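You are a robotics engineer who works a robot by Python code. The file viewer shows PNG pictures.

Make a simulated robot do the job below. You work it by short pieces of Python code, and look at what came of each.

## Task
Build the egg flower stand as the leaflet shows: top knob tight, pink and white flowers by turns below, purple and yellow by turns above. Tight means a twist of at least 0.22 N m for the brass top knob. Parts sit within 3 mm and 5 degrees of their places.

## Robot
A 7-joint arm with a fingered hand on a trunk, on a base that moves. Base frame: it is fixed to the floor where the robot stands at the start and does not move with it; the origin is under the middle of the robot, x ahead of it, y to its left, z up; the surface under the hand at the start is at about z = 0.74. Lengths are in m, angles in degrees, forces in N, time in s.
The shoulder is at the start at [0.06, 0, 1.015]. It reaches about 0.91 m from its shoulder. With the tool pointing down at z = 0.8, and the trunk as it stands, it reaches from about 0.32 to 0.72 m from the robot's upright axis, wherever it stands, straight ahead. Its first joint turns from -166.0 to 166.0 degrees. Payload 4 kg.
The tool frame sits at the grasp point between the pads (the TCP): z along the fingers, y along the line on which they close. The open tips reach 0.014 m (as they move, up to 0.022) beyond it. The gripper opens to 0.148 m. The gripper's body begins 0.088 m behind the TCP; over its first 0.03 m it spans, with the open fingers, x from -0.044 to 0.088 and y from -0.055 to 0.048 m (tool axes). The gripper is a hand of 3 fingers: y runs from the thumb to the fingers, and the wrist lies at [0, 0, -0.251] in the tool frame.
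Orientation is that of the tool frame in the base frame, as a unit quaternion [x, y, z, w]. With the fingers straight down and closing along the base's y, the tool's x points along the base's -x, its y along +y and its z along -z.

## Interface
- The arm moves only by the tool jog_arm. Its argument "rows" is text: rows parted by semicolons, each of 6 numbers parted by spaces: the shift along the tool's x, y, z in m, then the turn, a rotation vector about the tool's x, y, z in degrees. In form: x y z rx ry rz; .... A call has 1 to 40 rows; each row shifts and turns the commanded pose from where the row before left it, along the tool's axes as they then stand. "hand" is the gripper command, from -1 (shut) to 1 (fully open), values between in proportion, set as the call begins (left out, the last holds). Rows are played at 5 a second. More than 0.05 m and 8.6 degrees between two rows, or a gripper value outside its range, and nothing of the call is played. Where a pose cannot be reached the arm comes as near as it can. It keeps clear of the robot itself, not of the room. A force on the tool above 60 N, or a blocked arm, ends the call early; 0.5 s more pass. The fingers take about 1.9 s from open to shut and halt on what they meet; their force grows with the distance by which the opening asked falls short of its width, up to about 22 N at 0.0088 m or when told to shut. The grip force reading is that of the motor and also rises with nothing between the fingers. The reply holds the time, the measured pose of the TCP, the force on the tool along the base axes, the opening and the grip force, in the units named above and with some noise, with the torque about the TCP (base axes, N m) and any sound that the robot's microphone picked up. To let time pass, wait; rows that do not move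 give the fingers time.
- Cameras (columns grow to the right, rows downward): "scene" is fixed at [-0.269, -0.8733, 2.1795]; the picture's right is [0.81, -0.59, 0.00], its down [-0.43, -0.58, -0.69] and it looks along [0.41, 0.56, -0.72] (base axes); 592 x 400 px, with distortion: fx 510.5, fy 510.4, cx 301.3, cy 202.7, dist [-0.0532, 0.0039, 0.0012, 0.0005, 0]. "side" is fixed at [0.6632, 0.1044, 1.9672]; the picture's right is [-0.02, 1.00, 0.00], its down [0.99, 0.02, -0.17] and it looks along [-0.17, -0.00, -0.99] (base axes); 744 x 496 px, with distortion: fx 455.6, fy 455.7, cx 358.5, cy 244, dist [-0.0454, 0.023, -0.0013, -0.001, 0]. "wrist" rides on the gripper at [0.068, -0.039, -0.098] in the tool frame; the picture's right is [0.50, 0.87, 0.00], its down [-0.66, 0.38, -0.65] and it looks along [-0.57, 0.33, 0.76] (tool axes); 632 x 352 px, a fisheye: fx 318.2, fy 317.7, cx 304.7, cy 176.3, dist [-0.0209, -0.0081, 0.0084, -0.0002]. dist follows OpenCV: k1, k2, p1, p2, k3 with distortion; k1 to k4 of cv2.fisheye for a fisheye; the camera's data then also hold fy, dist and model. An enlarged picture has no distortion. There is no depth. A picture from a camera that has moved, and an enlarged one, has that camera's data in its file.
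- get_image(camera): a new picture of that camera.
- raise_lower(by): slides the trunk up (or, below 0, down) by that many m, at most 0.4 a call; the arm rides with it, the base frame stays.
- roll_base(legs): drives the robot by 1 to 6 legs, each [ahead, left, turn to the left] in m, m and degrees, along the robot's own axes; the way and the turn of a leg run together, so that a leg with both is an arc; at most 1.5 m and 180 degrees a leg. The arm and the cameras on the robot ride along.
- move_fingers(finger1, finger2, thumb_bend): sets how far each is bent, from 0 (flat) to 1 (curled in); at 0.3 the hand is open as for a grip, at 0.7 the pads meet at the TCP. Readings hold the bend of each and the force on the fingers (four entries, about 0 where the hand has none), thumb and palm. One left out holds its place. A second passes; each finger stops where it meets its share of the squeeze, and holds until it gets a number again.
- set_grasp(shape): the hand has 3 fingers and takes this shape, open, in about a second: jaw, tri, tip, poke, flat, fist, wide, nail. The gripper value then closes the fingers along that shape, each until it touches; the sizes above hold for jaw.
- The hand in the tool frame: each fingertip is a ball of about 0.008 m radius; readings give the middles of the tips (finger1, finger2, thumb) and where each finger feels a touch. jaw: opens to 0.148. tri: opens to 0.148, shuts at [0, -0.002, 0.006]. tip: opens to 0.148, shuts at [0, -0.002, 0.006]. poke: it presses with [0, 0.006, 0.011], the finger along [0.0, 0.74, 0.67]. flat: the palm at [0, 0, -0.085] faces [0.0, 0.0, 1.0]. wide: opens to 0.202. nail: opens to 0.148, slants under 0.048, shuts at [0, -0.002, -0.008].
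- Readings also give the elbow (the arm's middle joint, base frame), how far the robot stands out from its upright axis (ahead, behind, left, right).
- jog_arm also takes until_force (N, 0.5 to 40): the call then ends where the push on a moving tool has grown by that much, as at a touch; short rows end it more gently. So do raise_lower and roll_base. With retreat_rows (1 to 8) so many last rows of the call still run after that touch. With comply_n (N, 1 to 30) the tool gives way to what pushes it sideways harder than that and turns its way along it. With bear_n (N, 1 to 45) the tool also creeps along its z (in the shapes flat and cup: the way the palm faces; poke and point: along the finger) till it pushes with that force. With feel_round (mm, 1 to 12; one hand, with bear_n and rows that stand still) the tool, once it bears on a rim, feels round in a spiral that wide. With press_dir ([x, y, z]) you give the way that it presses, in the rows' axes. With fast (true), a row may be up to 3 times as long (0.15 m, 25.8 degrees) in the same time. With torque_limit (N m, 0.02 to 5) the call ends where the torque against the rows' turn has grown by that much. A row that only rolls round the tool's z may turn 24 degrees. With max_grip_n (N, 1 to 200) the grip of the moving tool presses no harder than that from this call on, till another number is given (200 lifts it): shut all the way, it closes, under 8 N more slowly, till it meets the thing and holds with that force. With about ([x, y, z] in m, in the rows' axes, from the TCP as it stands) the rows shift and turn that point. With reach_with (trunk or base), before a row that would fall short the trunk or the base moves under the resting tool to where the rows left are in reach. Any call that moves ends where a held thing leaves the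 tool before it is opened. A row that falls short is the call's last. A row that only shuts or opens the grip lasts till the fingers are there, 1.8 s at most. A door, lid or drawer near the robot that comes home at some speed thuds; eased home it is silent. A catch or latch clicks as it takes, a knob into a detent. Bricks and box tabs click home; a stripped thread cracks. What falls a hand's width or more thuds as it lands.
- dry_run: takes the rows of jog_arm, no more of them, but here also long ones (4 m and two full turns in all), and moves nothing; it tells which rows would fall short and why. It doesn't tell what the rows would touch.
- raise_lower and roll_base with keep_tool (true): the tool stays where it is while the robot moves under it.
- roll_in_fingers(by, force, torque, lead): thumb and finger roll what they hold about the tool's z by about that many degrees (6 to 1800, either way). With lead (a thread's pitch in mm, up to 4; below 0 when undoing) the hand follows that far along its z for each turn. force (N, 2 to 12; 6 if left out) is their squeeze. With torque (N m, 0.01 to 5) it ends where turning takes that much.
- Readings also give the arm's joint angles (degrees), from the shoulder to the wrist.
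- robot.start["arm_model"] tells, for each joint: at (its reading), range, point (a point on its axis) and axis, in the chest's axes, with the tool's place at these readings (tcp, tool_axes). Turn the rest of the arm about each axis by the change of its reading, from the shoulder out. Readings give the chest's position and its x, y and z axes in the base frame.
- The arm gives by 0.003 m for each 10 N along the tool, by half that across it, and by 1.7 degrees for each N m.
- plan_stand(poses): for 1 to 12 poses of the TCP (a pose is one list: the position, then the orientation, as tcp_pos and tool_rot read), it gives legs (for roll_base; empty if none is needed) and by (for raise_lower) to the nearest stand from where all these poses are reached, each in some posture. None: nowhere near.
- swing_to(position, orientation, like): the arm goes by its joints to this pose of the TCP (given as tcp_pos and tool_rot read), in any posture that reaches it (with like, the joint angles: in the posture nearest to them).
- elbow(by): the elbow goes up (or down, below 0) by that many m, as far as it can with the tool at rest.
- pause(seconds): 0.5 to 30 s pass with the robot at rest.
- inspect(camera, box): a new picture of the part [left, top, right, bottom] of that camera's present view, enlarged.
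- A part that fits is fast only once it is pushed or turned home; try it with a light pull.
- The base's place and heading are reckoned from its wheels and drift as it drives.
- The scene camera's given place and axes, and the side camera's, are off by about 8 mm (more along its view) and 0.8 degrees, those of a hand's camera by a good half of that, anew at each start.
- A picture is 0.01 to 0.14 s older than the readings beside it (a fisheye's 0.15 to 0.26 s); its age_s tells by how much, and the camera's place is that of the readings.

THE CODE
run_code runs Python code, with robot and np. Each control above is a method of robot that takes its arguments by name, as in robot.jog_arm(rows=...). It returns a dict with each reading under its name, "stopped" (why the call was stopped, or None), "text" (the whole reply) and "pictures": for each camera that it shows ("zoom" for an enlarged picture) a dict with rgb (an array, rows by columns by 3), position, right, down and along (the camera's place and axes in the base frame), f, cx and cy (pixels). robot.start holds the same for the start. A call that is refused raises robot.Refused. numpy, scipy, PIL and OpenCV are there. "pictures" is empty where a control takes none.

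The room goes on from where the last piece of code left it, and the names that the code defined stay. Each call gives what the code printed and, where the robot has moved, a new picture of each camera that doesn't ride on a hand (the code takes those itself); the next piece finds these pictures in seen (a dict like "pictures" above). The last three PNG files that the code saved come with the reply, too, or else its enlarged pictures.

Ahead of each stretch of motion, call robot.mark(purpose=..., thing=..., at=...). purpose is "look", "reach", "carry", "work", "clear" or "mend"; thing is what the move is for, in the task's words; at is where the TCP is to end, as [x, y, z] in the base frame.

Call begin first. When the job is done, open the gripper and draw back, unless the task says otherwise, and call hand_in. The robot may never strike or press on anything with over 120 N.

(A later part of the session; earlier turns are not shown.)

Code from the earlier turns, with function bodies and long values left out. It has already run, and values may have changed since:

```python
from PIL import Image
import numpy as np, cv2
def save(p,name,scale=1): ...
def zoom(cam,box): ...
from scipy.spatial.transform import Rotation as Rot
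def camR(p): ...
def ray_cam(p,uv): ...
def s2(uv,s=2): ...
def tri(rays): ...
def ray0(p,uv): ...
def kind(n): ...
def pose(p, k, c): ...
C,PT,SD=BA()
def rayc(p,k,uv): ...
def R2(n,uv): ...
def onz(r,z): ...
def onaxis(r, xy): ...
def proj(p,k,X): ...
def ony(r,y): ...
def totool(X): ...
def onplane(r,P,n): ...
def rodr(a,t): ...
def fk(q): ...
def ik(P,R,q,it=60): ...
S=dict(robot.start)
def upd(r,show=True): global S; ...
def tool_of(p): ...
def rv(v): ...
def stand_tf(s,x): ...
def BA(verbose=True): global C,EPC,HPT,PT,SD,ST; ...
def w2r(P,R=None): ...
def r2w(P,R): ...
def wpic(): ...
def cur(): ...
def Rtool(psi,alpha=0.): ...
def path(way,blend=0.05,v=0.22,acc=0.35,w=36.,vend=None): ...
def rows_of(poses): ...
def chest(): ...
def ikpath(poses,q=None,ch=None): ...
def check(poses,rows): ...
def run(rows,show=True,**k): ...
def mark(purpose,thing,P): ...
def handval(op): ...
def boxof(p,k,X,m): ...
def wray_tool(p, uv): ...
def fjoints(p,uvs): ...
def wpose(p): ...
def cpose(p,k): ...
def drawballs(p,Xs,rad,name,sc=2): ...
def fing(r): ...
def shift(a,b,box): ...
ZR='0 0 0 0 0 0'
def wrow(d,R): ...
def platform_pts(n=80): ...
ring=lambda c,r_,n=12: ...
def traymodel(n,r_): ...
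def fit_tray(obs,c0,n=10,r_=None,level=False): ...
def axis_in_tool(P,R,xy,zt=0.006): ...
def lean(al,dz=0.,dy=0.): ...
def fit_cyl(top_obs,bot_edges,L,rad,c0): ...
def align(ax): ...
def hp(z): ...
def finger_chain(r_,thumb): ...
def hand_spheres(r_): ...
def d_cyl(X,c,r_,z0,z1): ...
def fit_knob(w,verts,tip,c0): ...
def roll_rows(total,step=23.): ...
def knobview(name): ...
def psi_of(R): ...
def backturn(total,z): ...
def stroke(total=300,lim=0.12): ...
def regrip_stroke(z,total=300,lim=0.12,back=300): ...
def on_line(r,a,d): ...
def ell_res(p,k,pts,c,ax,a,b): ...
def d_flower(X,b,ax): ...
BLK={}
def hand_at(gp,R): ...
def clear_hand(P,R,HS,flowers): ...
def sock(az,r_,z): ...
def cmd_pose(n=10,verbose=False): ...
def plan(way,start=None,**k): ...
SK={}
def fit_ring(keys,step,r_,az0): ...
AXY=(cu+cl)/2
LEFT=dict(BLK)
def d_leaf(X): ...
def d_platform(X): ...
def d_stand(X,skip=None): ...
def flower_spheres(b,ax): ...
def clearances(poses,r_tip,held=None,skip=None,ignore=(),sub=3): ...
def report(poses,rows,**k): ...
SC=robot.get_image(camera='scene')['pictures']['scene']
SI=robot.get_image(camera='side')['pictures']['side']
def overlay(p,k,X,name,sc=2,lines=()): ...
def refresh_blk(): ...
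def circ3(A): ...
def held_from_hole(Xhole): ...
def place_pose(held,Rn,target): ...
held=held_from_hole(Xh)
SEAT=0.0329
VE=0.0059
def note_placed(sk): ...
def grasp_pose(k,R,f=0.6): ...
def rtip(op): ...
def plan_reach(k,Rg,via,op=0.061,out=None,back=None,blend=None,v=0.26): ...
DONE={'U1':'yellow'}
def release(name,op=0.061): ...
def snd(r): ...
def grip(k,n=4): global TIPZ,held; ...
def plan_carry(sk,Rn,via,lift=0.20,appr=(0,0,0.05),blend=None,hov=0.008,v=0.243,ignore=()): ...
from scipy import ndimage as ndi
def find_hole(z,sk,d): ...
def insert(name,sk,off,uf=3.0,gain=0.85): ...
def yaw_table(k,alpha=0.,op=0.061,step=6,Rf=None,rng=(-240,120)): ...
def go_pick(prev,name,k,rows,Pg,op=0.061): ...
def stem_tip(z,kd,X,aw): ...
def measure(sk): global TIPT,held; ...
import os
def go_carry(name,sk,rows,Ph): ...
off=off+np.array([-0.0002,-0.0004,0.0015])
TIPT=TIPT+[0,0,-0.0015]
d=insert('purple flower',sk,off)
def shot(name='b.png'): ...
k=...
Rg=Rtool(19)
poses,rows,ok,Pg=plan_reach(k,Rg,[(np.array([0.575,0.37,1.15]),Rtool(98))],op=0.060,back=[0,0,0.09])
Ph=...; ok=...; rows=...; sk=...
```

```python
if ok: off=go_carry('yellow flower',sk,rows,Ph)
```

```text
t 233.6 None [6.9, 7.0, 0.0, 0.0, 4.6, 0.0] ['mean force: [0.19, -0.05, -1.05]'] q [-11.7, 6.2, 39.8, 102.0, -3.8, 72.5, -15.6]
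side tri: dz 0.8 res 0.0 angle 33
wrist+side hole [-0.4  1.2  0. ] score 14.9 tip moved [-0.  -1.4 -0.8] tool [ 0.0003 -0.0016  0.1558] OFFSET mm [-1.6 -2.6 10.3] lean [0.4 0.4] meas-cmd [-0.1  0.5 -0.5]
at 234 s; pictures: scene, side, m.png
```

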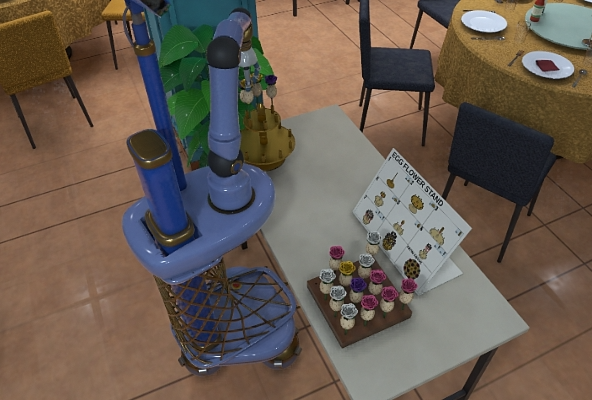

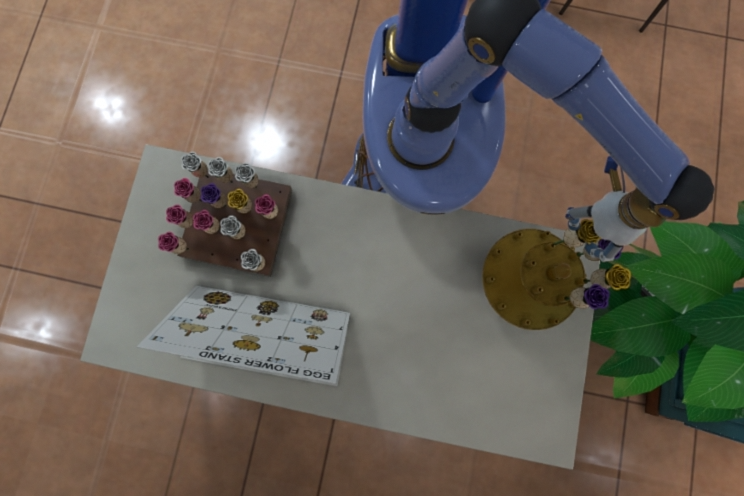

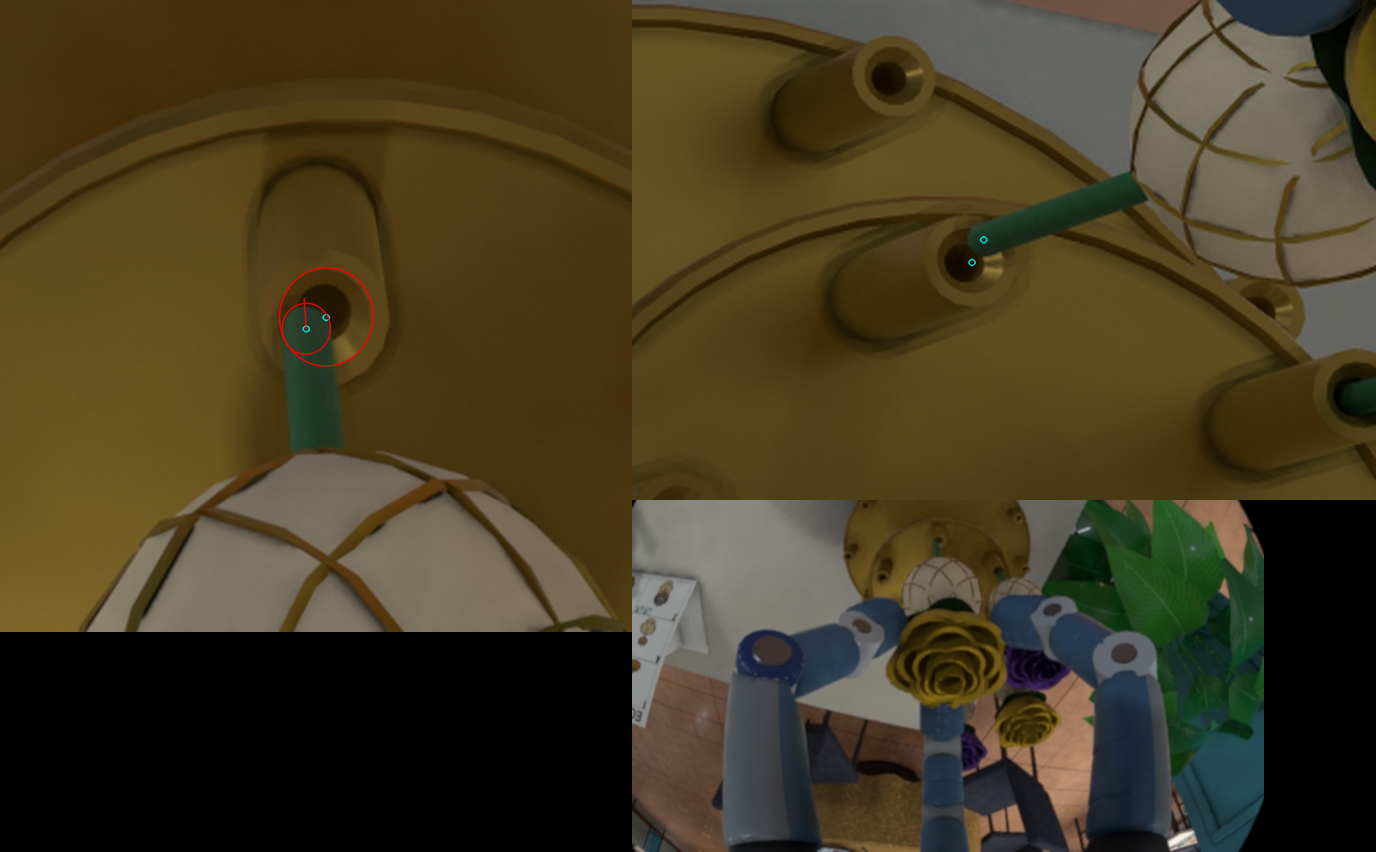

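```python
d=insert('yellow flower',sk,off)
if d[2]<-0.027:
    note_placed(sk); DONE[sk]='yellow'
def best(k,**kw):
    t=yaw_table(k,step=3,**kw); return [(a,float(b)) for i,(a,b) in enumerate(t) if b>=max(x[1] for x in t[max(0,i-4):i+5])]
for a_,b_ in (((1,2),(1,1)),((1,1),(1,2))):
    print(a_,best(a_,op=0.059)); keep=LEFT.pop(a_); print('  then',b_,best(b_,op=0.059)); LEFT[a_]=keep
```

```text
t 236.6 stopped in row 12: the force on the tool changed by as much as was asked; the commanded pose now lies on the row's line, as far along as the tool got | F [-0.1, 0.1, -1.0] tip centre vs socket top mm [ -2.2   0.  -32.4] [7.4, 7.3, 0.1, 0.0, 4.7, 0.1] []
(1, 2) [(-234, -4.2), (-201, -0.8), (-183, -1.4), (-147, -4.7), (-108, -2.0), (-90, -0.9), (-57, -3.5), (-21, -2.5), (0, -2.1), (33, -3.3), (69, -1.7), (87, -2.6), (117, -6.2)]
  then (1, 1) [(-234, -4.0), (-201, -0.7), (-165, 5.0), (-108, -1.8), (-90, -0.8), (-39, 4.9), (0, -2.0), (36, -3.2), (78, 4.4), (117, -5.9)]
(1, 1) [(-234, -4.0), (-201, -0.7), (-183, -1.2), (-147, -4.3), (-108, -1.8), (-90, -0.8), (-57, -3.3), (-21, -2.2), (0, -2.0), (36, -3.2), (69, -1.4), (90, -2.1), (117, -5.9)]
  then (1, 2) [(-216, 5.0), (-183, -1.4), (-147, -4.7), (-99, 4.6), (-57, -3.5), (-21, -2.5), (18, 5.0), (69, -1.7), (87, -2.6), (117, -6.2)]
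at 237 s; pictures: scene, side
```

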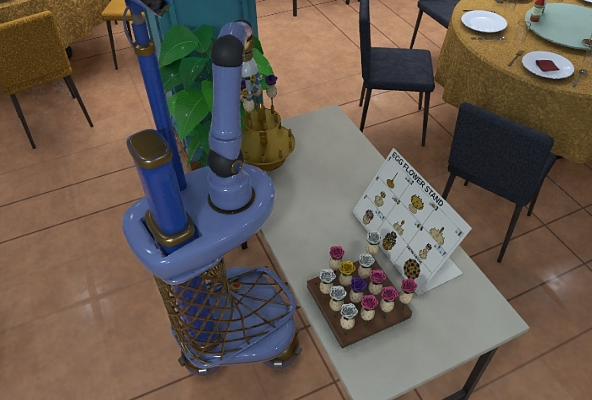

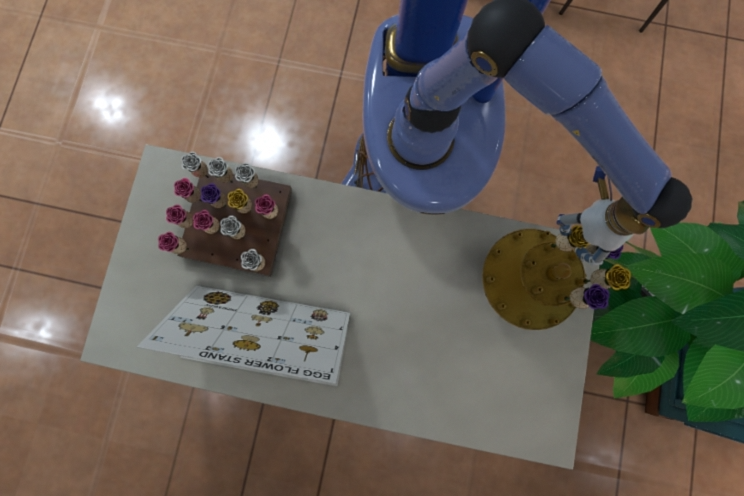

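```python
k=(1,2); GH=0.159; print(best(k,op=0.056))
Rg=Rtool(69)
poses,rows,ok,Pg=plan_reach(k,Rg,[(np.array([0.475,0.33,1.15]),Rtool(68))],op=0.056,back=[0,0,0.10])
print(np.round([p[0] for p in poses],3)[-8:])
```

```text
[(-234, -1.9), (-201, 1.2), (-183, 1.0), (-147, -2.4), (-108, 0.5), (-90, 1.0), (-57, -1.2), (-21, -0.7), (0, -0.3), (33, -1.1), (69, 0.7), (87, -0.5), (117, -3.8)]
{(1, 2): (0.2, 26, 'hand'), (1, 3): (0.6, 26, 'hand'), (2, 2): (0.9, 26, 'hand'), 'U3': (1.4, 1, 'hand'), (0, 2): (10.8, 26, 'hand'), (0, 1): (16.4, 26, 'hand'), 'U2': (18.1, 1, 'hand'), (1, 1): (20.7, 26, 'hand'), (2, 1): (25.7, 26, 'hand')}
26 rows; every row is in reach
j7 [ -17.  -99. -128.] ik 0.0001
[[ 0.371 -0.181  1.029]
 [ 0.363 -0.22   1.019]
 [ 0.358 -0.247  1.004]
 [ 0.356 -0.258  0.976]
 [ 0.356 -0.258  0.948]
 [ 0.356 -0.258  0.929]
 [ 0.356 -0.258  0.916]
 [ 0.356 -0.258  0.91 ]]
at 237 s; pictures: scene, side
```

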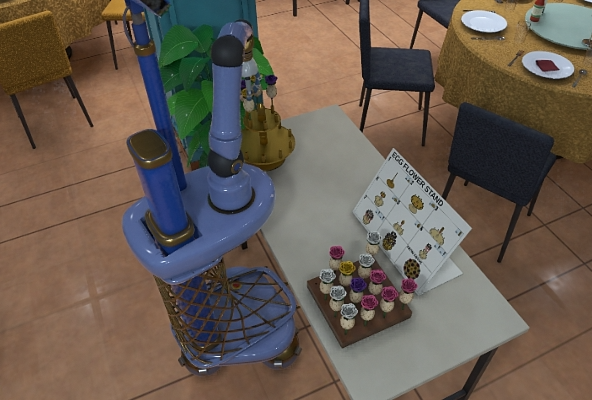

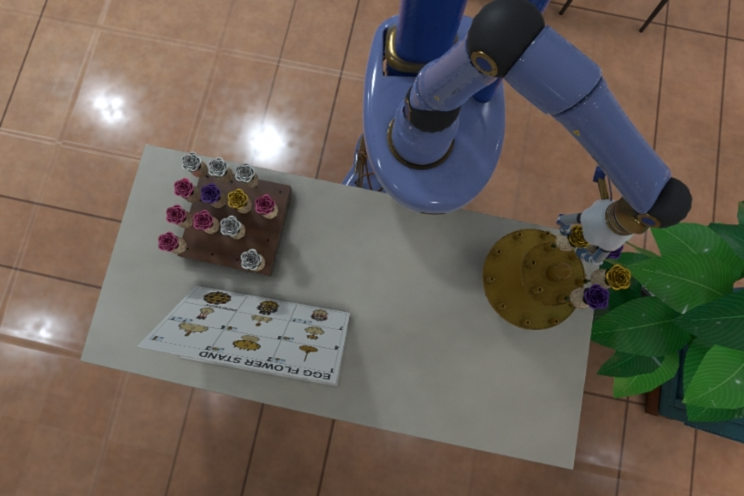

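```python
P0,R0=cmd_pose(); Pg=grasp_pose(k,Rg,f=0.9)
way=[(P0+[0,0,0.06],R0),(np.array([0.475,0.33,1.15]),Rtool(68)),(Pg+[0,0,0.09],Rg),(Pg+[0,0,0.026],Rg)]
poses,rows=plan(way,start=(P0,R0),blend=[0.035,0.12,0.04],v=0.243)
ok=report(poses,rows,r_tip=rtip(0.057))
if ok:
    go_pick('yellow flower','purple flower',k,rows+[ZR],Pg+[0,0,0.026],op=0.057)
    z1=zoom('wrist',[180,30,445,230]); names=[n for n in ['F12','F11','F13','F02','F22','F01','F03','F21','F23']]
    uv=overlay(z1,'wrist',[PT[n] for n in names],'a.png'); print(dict(zip(names,uv.round(0).tolist())))
```

```text
{'U3': (2.0, 1, 'hand'), (1, 3): (15.0, 25, 'hand'), (1, 2): (16.5, 25, 'hand'), (2, 2): (17.0, 25, 'hand'), 'U2': (18.1, 1, 'hand'), (0, 2): (24.6, 25, 'hand'), (1, 1): (28.6, 25, 'hand')}
25 rows; every row is in reach
released: open 0.0561 [0.0, 0.1, 0.1, 0.1, 0.0, 0.0] None ['mean force: [-0.02, -0.2, 0.15]']
t 243.6 None F [0.5, -0.2, 0.3] [0.0, 0.1, 0.0, 0.0, 0.1, 0.1] ['mean force: [-0.33, 0.11, -0.52]'] q [54.0, 42.8, -31.0, 87.9, 25.0, 56.3, -161.4] err mm [-2.2 -0.   2.3]
{'F12': [604.0, 702.0], 'F11': [1126.0, 861.0], 'F13': [-44.0, 506.0], 'F02': [915.0, 11.0], 'F22': [437.0, 1080.0], 'F01': [1578.0, 309.0], 'F03': [0.0, -409.0], 'F21': [865.0, 1176.0], 'F23': [-71.0, 967.0]}
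at 244 s; pictures: scene, side, w.png, a.png
```

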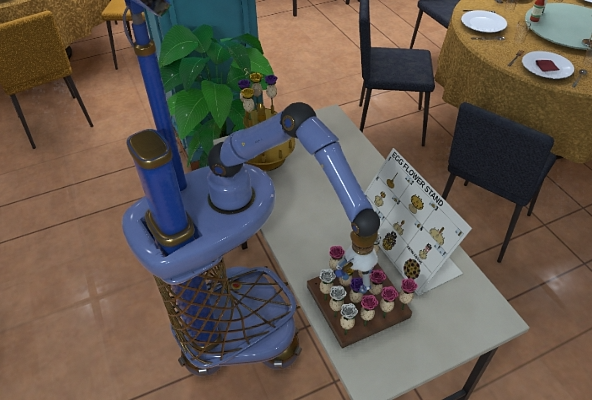

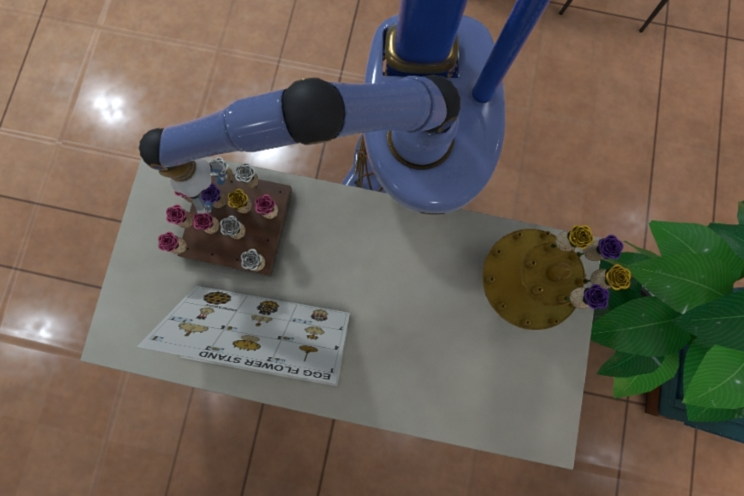

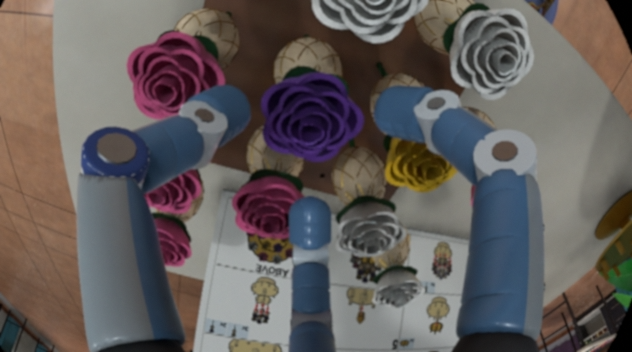

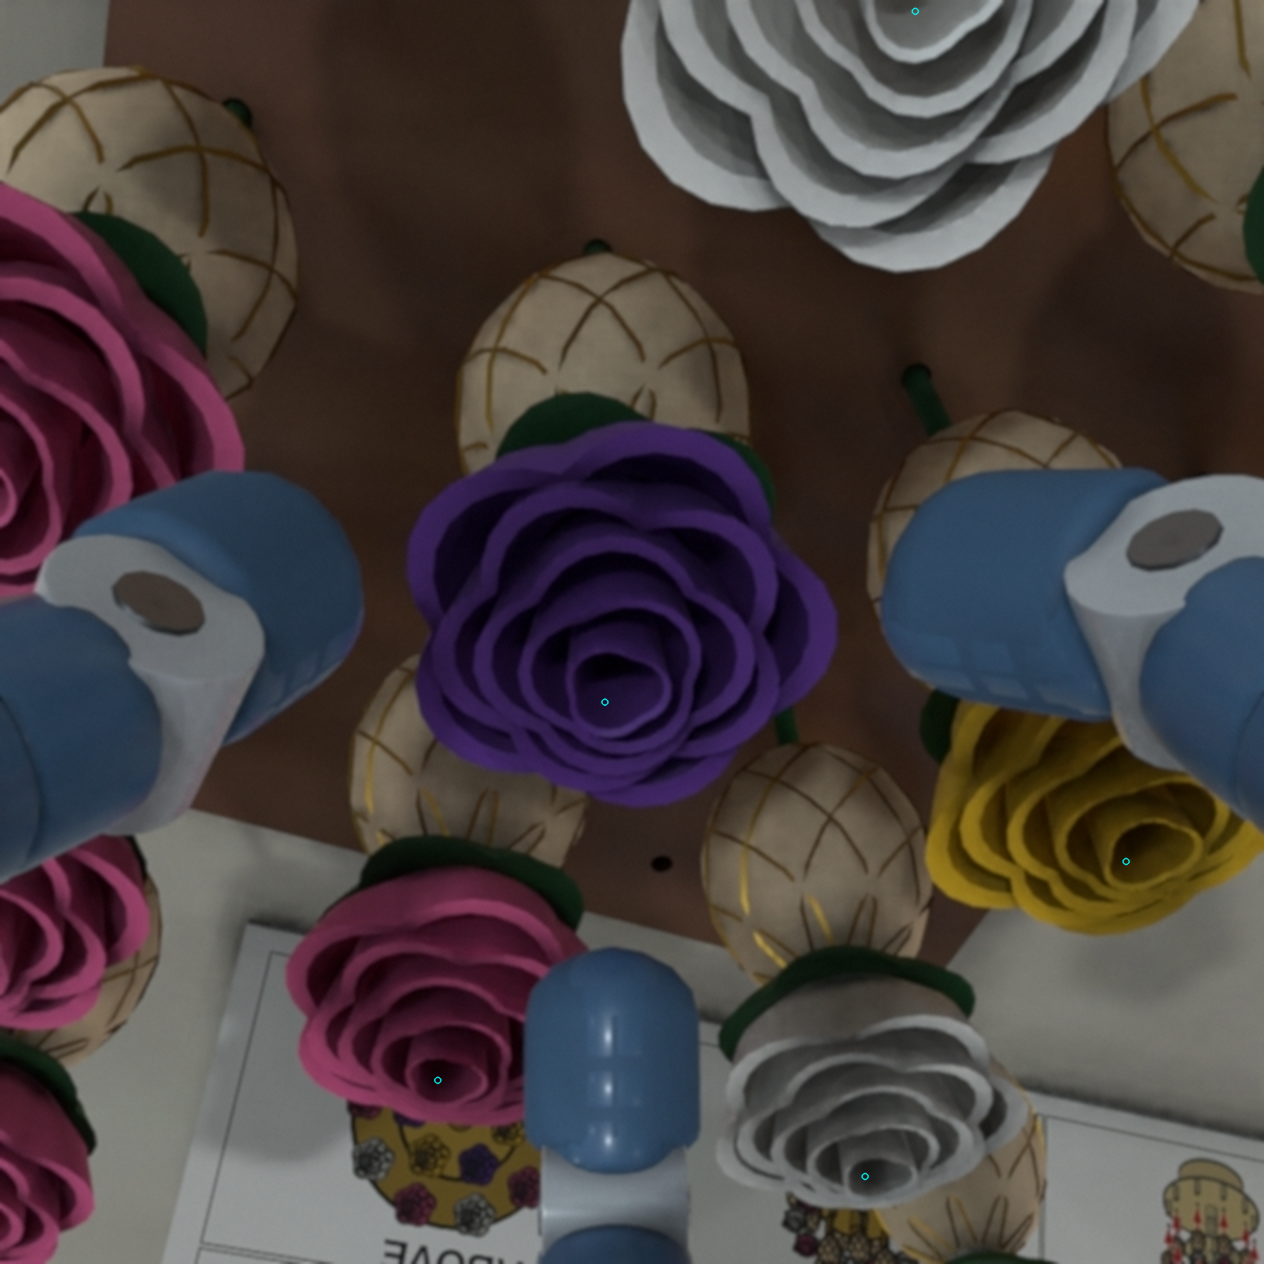

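```python
def fit_shift(z,obs):
    A=[];B=[]
    for n,uv in obs.items():
        o,d=rayc(z,'wrist',s2(uv)); Mx=np.eye(3)-np.outer(d,d); A.append(Mx); B.append(Mx@(PT[n]-o))
    A=np.vstack(A+[np.eye(3)*0.15]);B=np.concatenate(B+[np.zeros(3)]); x=np.linalg.lstsq(A,B,rcond=None)[0]; print('res mm',((A@x-B)*1000).round(1)[:-3]); return x
x=fit_shift(z1,{'F12':(616,692),'F11':(1152,855),'F22':(447,1080),'F21':(878,1178)}); P,R=cur(); Pt=P+x
Pc,Rc=cmd_pose(); print('true-cam',(x*1000).round(1),'true-cmd',((Pt-Pc)*1000).round(1),'reading-cmd',((r2w(np.array(S['tcp_pos']),np.eye(3))[0]-Pc)*1000).round(1))
d=Pg-Pt; print('move',(d*1000).round(1))
mark('reach','purple flower',Pg)
rows=[wrow(np.r_[d[:2],d[2]/6],Rc)]+[wrow([0,0,d[2]/6],Rc)]*5
r=run(rows,until_force=4); fing(r); save(wpic(),'w.png',2)
if r['stopped'] is None:
    r=grip(k,3); held=(held[0]-R.T@x,held[1])
    sk='U4'; print(SK[sk])
    poses,rows,ok,Ph=plan_carry(sk,Rtool(126),[(np.array([0.495,0.25,1.18]),Rtool(108))],lift=0.215,hov=0.006,appr=(0,0,0.04))
```

```text
res mm [ 0.  -0.3 -0.  -0.2  0.2  0.   0.   0.2  0.   0.1 -0.2  0. ]
true-cam [ 2.8 -1.  -2.1] true-cmd [ 0.6 -1.  -1.1] reading-cmd [-0.6  0.3 -0.5]
move [ -0.6   1.  -26.2]
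t 245.2 stop None tcp [0.3536, -0.2599, 0.9105] [0.184, 0.983, 0.001, 0.001] F [-0.4, -0.6, 0.1] T [0.01, 0.03, 0.02] open 0.0563 grip 0.1 q [54.8, 44.9, -29.5, 89.2, 26.0, 52.9, -162.1]
bend [0.55, 0.55, 0.55] forces [0.0, 0.1, 0.1, 0.0, 0.0, 0.1] tips [[0.0303, 0.0196, 0.0059], [-0.0305, 0.0178, 0.0059], [0.0001, -0.0366, 0.0068]] {}
t 246.5 open 0.044 grip 7.7 [6.5, 6.8, 0.0, 0.1, 7.0, 0.1] touch [[0.0185, 0.0123, 0.0042], [-0.0224, 0.01, 0.0032], [-0.0015, -0.0229, 0.004]] ['mean force: [-0.09, 0.14, 0.08]']
held [ 0.0024 -0.003   0.1671] [-0.022  0.023 -0.999] tips r 0.0288 [-0.0012  0.0008]
[0.51848722 0.49422327 0.97187513]
{(2, 2): (6.7, 1, 'hand'), (1, 3): (8.0, 1, 'hand'), 'U3': (14.1, 27, 'held'), (0, 2): (14.4, 1, 'hand'), (1, 1): (17.2, 1, 'held'), (0, 1): (22.4, 1, 'hand'), (2, 1): (29.7, 1, 'hand')}
28 rows; every row is in reach
j7 [-135. -136.  -87.] ik 0.0002
at 247 s; pictures: scene, side, w.png
```

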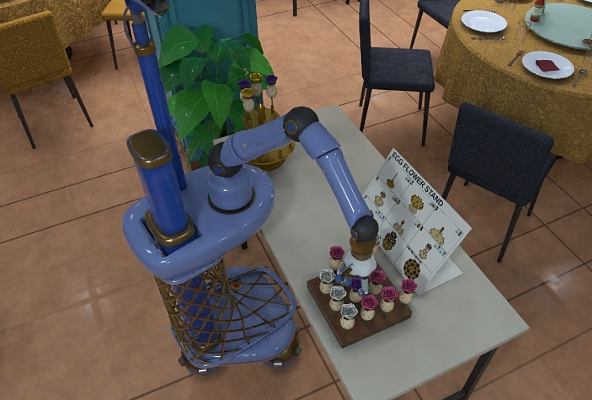

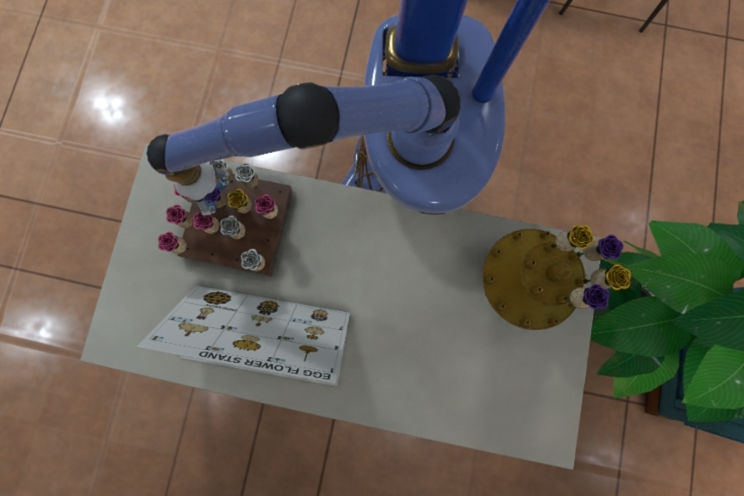

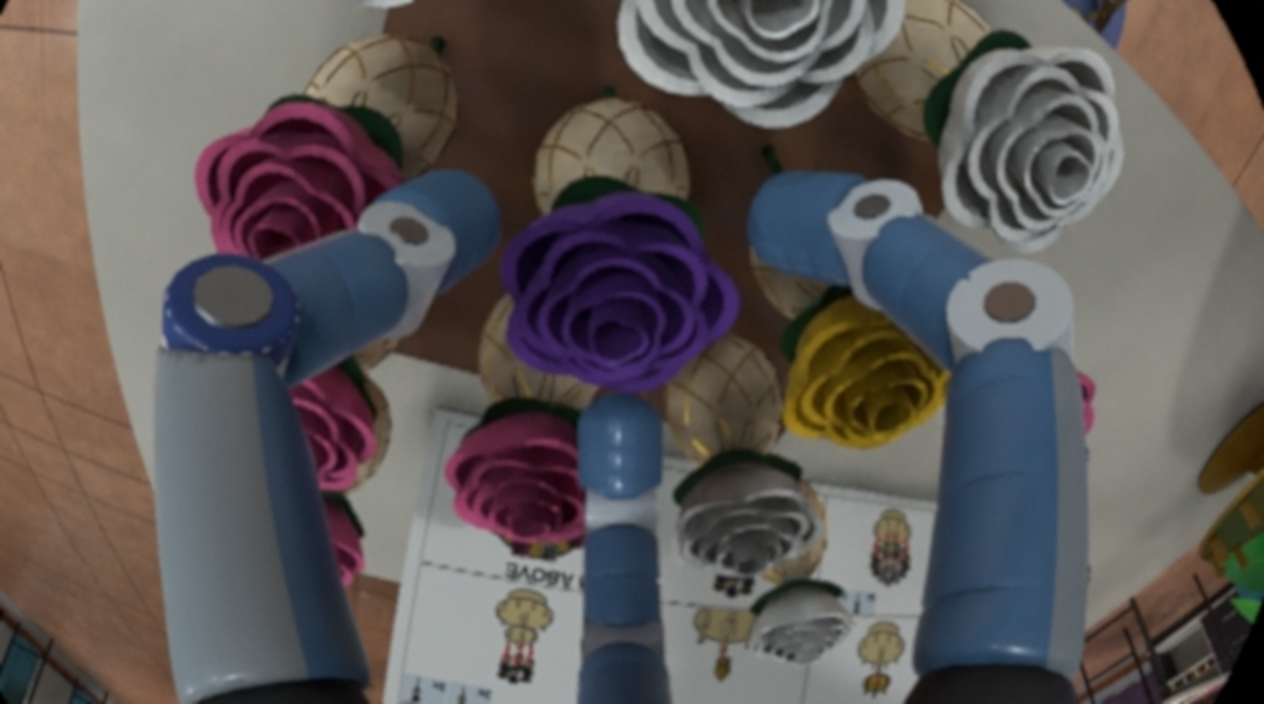

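```python
if ok: off=go_carry('purple flower',sk,rows,Ph)
```

```text
t 252.6 None [5.2, 6.5, 0.1, 0.0, 7.7, 0.0] ['mean force: [0.12, 0.43, -0.44]'] q [-11.1, 5.5, 30.2, 101.8, -1.6, 72.0, -84.5]
side tri: dz -0.1 res 0.1 angle 14
wrist hole [-2.2  0.2  0. ] score 20.8 tip moved [-3.9  0.6  0.1] tool [ 0.0014 -0.0022  0.1592] OFFSET mm [4.8 4.1 8.7] lean [-1.  -1.1] meas-cmd [ 0.2  1.1 -0.7]
at 253 s; pictures: scene, side, m.png
```

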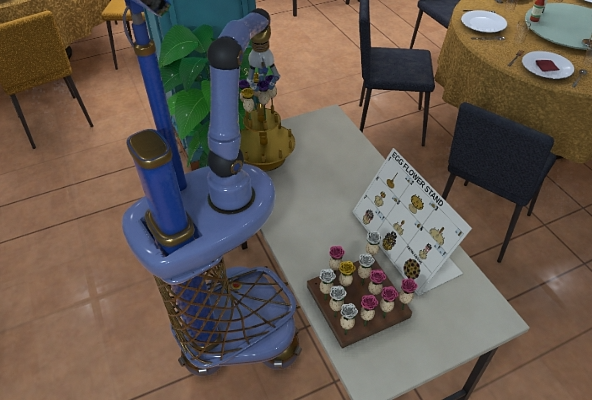

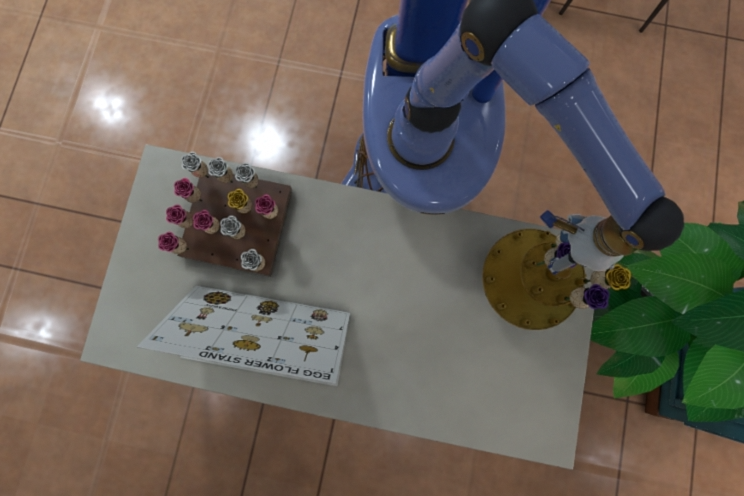

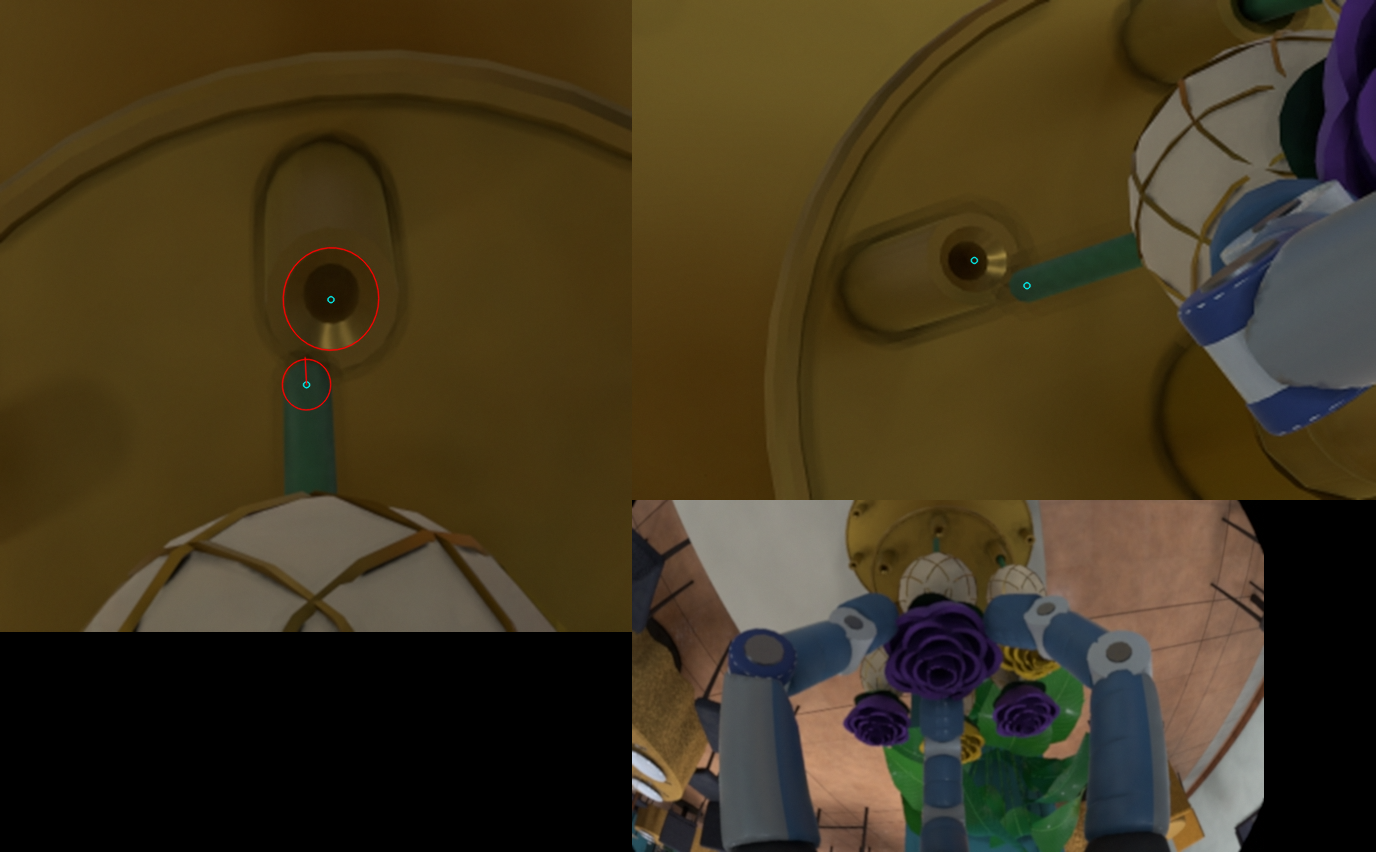

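```python
def insert(name,sk,off,uf=3.0,gain=0.95):
    Pc,Rc=cmd_pose(); P,R=cur(); Rm=Rot.from_matrix([R,Rc]).mean().as_matrix(); tot=off[2]+SEAT; c=-gain*np.r_[off[:2],0]
    A=align(Rm@held[1]); dv=Rot.from_matrix(A).as_rotvec()
    if np.linalg.norm(dv)<np.radians(0.6): dv=dv*0
    tip0=Pc+Rc@TIPT; big=np.linalg.norm(c)>0.003
    fz=[(0.75,0.0012),(1,0.0035),(1,0.0075)] if big else [(0.7,0.003),(1,0.007)]
    z0=fz[-1][1]; left=tot-z0-0.004; n=int(np.ceil(left/0.005)); fz+=[(1,z0+left*(i+1)/n) for i in range(n)]+[(1,tot-0.004+0.003*(i+1)) for i in range(3)]
    ps=[(Pc,Rc)]
    for f,dz in fz:
        Rn=rv(dv*f)@Rc; ps.append((tip0+c*f-[0,0,dz]-Rn@TIPT,Rn))
    mark('carry',name,ps[-1][0]+[0,0,0.005]); r=run(rows_of(ps),show=False,until_force=uf)
    P2,R2_=cmd_pose(); d=P2+R2_@TIPT-tip0+off; print('t',r['time'],(r['stopped'] or 'no stop')[:20],'of',len(fz),'| F',r['ft_force'],'tip centre vs socket top mm',(d*1000).round(1),'by camera',((cur()[0]+cur()[1]@TIPT-SK[sk])*1000).round(1),r['finger forces'],snd(r))
    return d
def grip(k,n=3):
    global held
    r=run([ZR]*n,show=False,hand=-1,max_grip_n=8); print('t',r['time'],'open',r['opening'],'grip',r['finger_force'],r['finger forces'],'touch',r.get('touch'),snd(r))
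    W=wpic(); P,R=r2w(*tool_of(W)); Pc,Rc=cmd_pose(); Pm=Pc*0.7+P*0.3; b,a=BLK[k]; c,rr=circ3(r['fingertips']); g=np.r_[c,0.005]
    h=R.T@(b+a*0.0296-Pm); X=P+R@h; uv=proj(W,'wrist',X)[0]; t0=max(0,uv[1]-20); z=zoom('wrist',[uv[0]-20,t0,uv[0]+20,t0+40]); overlay(z,'wrist',[X],'g.png',sc=1)
    ax=(g-h)/np.linalg.norm(g-h); held=(h-ax*0.0285,ax); LEFT.pop(k,None); print('held',held[0].round(4),held[1].round(3),'tips r',round(rr,4),c.round(4))
    return r
d=insert('purple flower',sk,off); shot()
if d[2]<-0.027: note_placed(sk); DONE[sk]='purple'
GH=0.158; k=(1,1); print(best(k,op=0.059))
```

```text
t 255.8 stopped in row 13: t of 13 | F [0.6, -0.1, -0.4] tip centre vs socket top mm [  0.5  -0.2 -32.4] by camera [ -2.6  -1.2 -31.6] [3.9, 7.6, 0.0, 0.0, 8.1, 0.1] []
[(-234, -3.3), (-201, -0.2), (-165, 5.4), (-108, -1.1), (-90, -0.2), (-39, 5.4), (0, -1.3), (33, -2.6), (36, -2.6), (78, 4.7), (117, -5.2)]
at 256 s; pictures: scene, side, b.png
```

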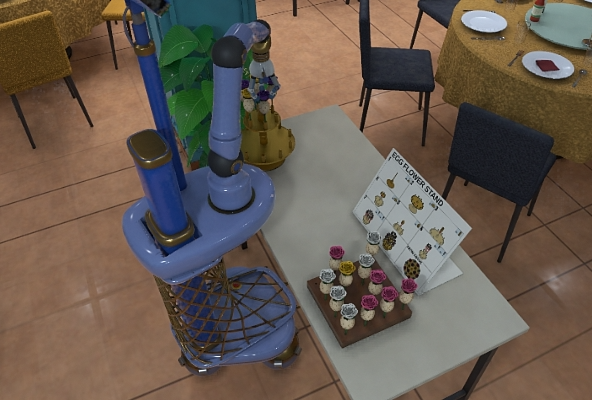

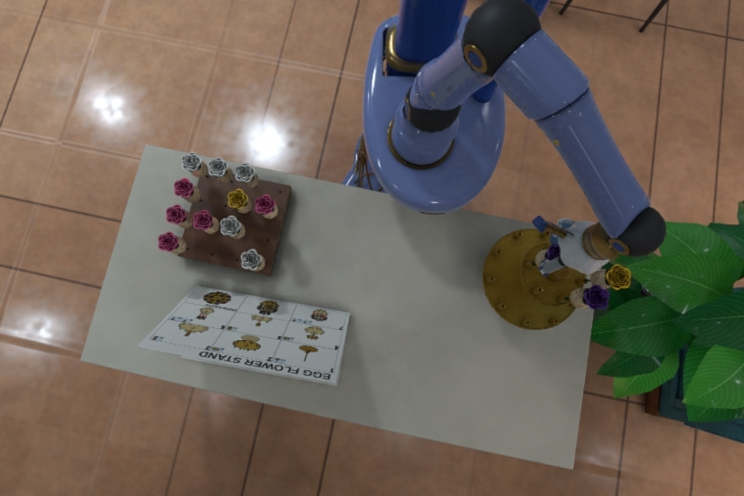

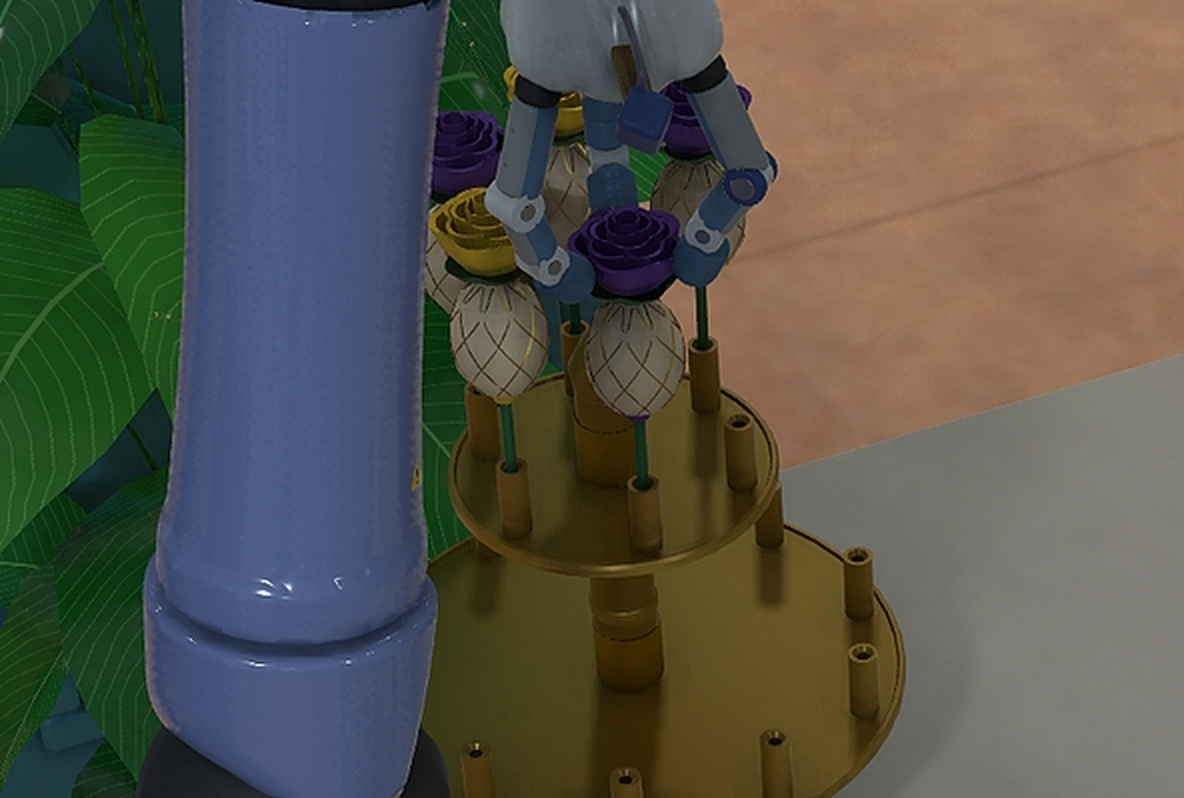

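```python
Rg=Rtool(78)
poses,rows,ok,Pg=plan_reach(k,Rg,[(np.array([0.50,0.32,1.15]),Rtool(112))],op=0.059,back=[0,0,0.095])
if ok and go_pick('purple flower','yellow flower',k,rows,Pg,op=0.059):
    r=grip(k,3)
    sk='U5'; print(SK[sk])
    poses,rows,ok,Ph=plan_carry(sk,Rtool(184),[(np.array([0.575,0.30,1.185]),Rtool(158))],lift=0.215,hov=0.007,appr=(0,0,0.04))
```

```text
{(1, 1): (1.9, 24, 'hand'), 'U4': (3.8, 1, 'hand'), (2, 1): (4.7, 24, 'hand'), (0, 1): (5.0, 24, 'hand'), 'U3': (16.4, 1, 'hand'), (1, 0): (26.3, 24, 'hand')}
24 rows; every row is in reach
j7 [ -85. -119. -129.] ik 0.0001
released: open 0.0592 [0.1, 0.0, 0.1, 0.0, 0.1, 0.0] None ['mean force: [-0.17, -0.3, -0.19]']
t 262.5 None F [-0.1, 0.0, 1.2] [0.1, 0.1, 0.1, 0.0, 0.0, 0.0] [] q [58.0, 34.7, -17.1, 104.3, 14.2, 43.1, -160.8] err mm [-1.7 -0.4  0.9]
t 264.1 open 0.0423 grip 8.1 [5.9, 7.4, 0.1, 0.1, 7.2, 0.0] touch [[0.0193, 0.0107, 0.0039], [-0.0204, 0.0115, 0.0043], [-0.0012, -0.0213, 0.0046]] ['mean force: [-0.28, -0.14, 0.06]']
held [ 0.0019 -0.0006  0.1635] [-0.015  0.014 -1.   ] tips r 0.0278 [-0.0005  0.0016]
[0.57735281 0.50607997 0.97187513]
{(0, 1): (9.2, 1, 'hand'), (2, 1): (9.9, 1, 'hand'), 'U4': (13.4, 25, 'held'), 'U0': (14.2, 26, 'held'), (1, 0): (18.6, 1, 'held')}
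27 rows; every row is in reach
j7 [-134. -152. -142.] ik 0.0001
at 264 s; pictures: scene, side, w.png, g.png
```

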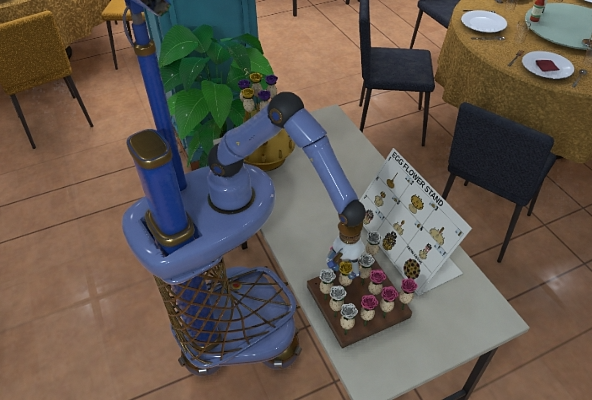

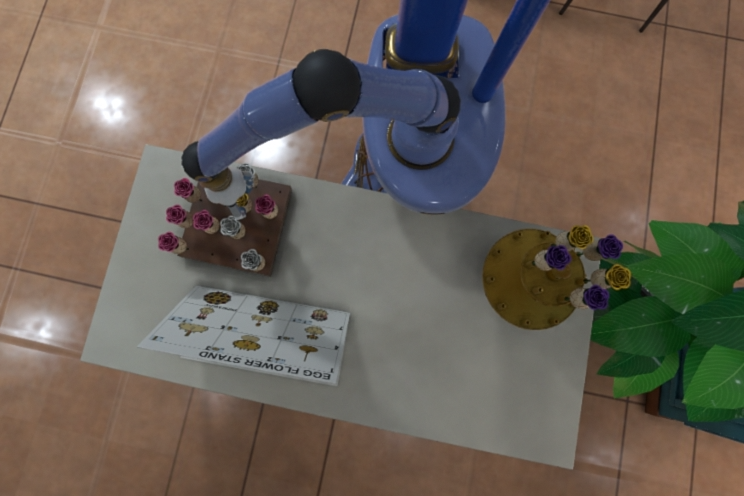

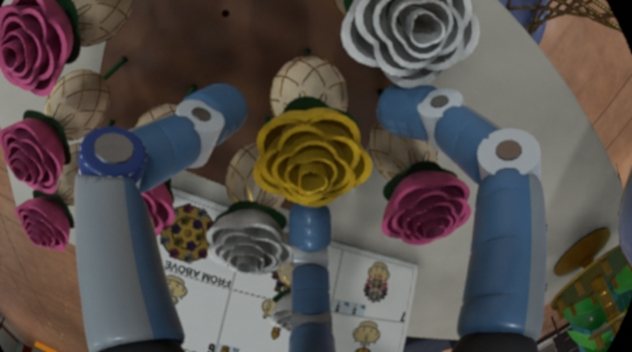

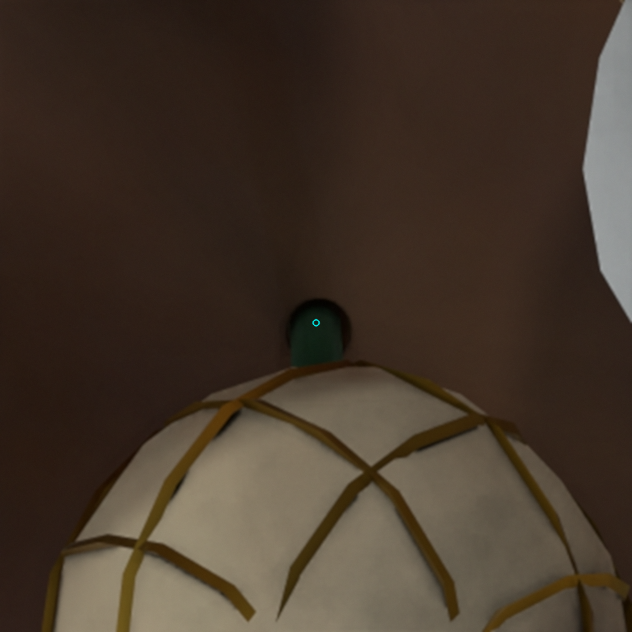

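```python
poses,rows,ok,Ph=plan_carry(sk,Rtool(184),[(np.array([0.585,0.33,1.185]),Rtool(152))],lift=0.215,hov=0.007,appr=(0.002,-0.003,0.04))
if ok: off=go_carry('yellow flower',sk,rows,Ph)
```

```text
{(0, 1): (9.2, 1, 'hand'), (2, 1): (9.9, 1, 'hand'), 'U4': (13.9, 27, 'held'), 'U0': (14.7, 27, 'held'), (1, 0): (18.6, 1, 'held')}
28 rows; every row is in reach
j7 [-134. -147. -142.] ik 0.0002
t 270.3 None [4.5, 7.3, 0.1, 0.0, 7.3, 0.1] ['mean force: [-0.07, 0.24, -0.6]'] q [-8.3, 17.1, 34.3, 89.2, -8.5, 76.8, -140.6]
side tri: dz 1.1 res 0.3 angle 10
wrist hole [-3.2 -1.2  0. ] score 20.6 tip moved [-1.9  0.3  0. ] tool [-1.000e-04 -2.000e-04  1.577e-01] OFFSET mm [0.2 3.  8.8] lean [ 0.3 -0.7] meas-cmd [-1.6 -0.8 -0.5]
at 270 s; pictures: scene, side, m.png
```

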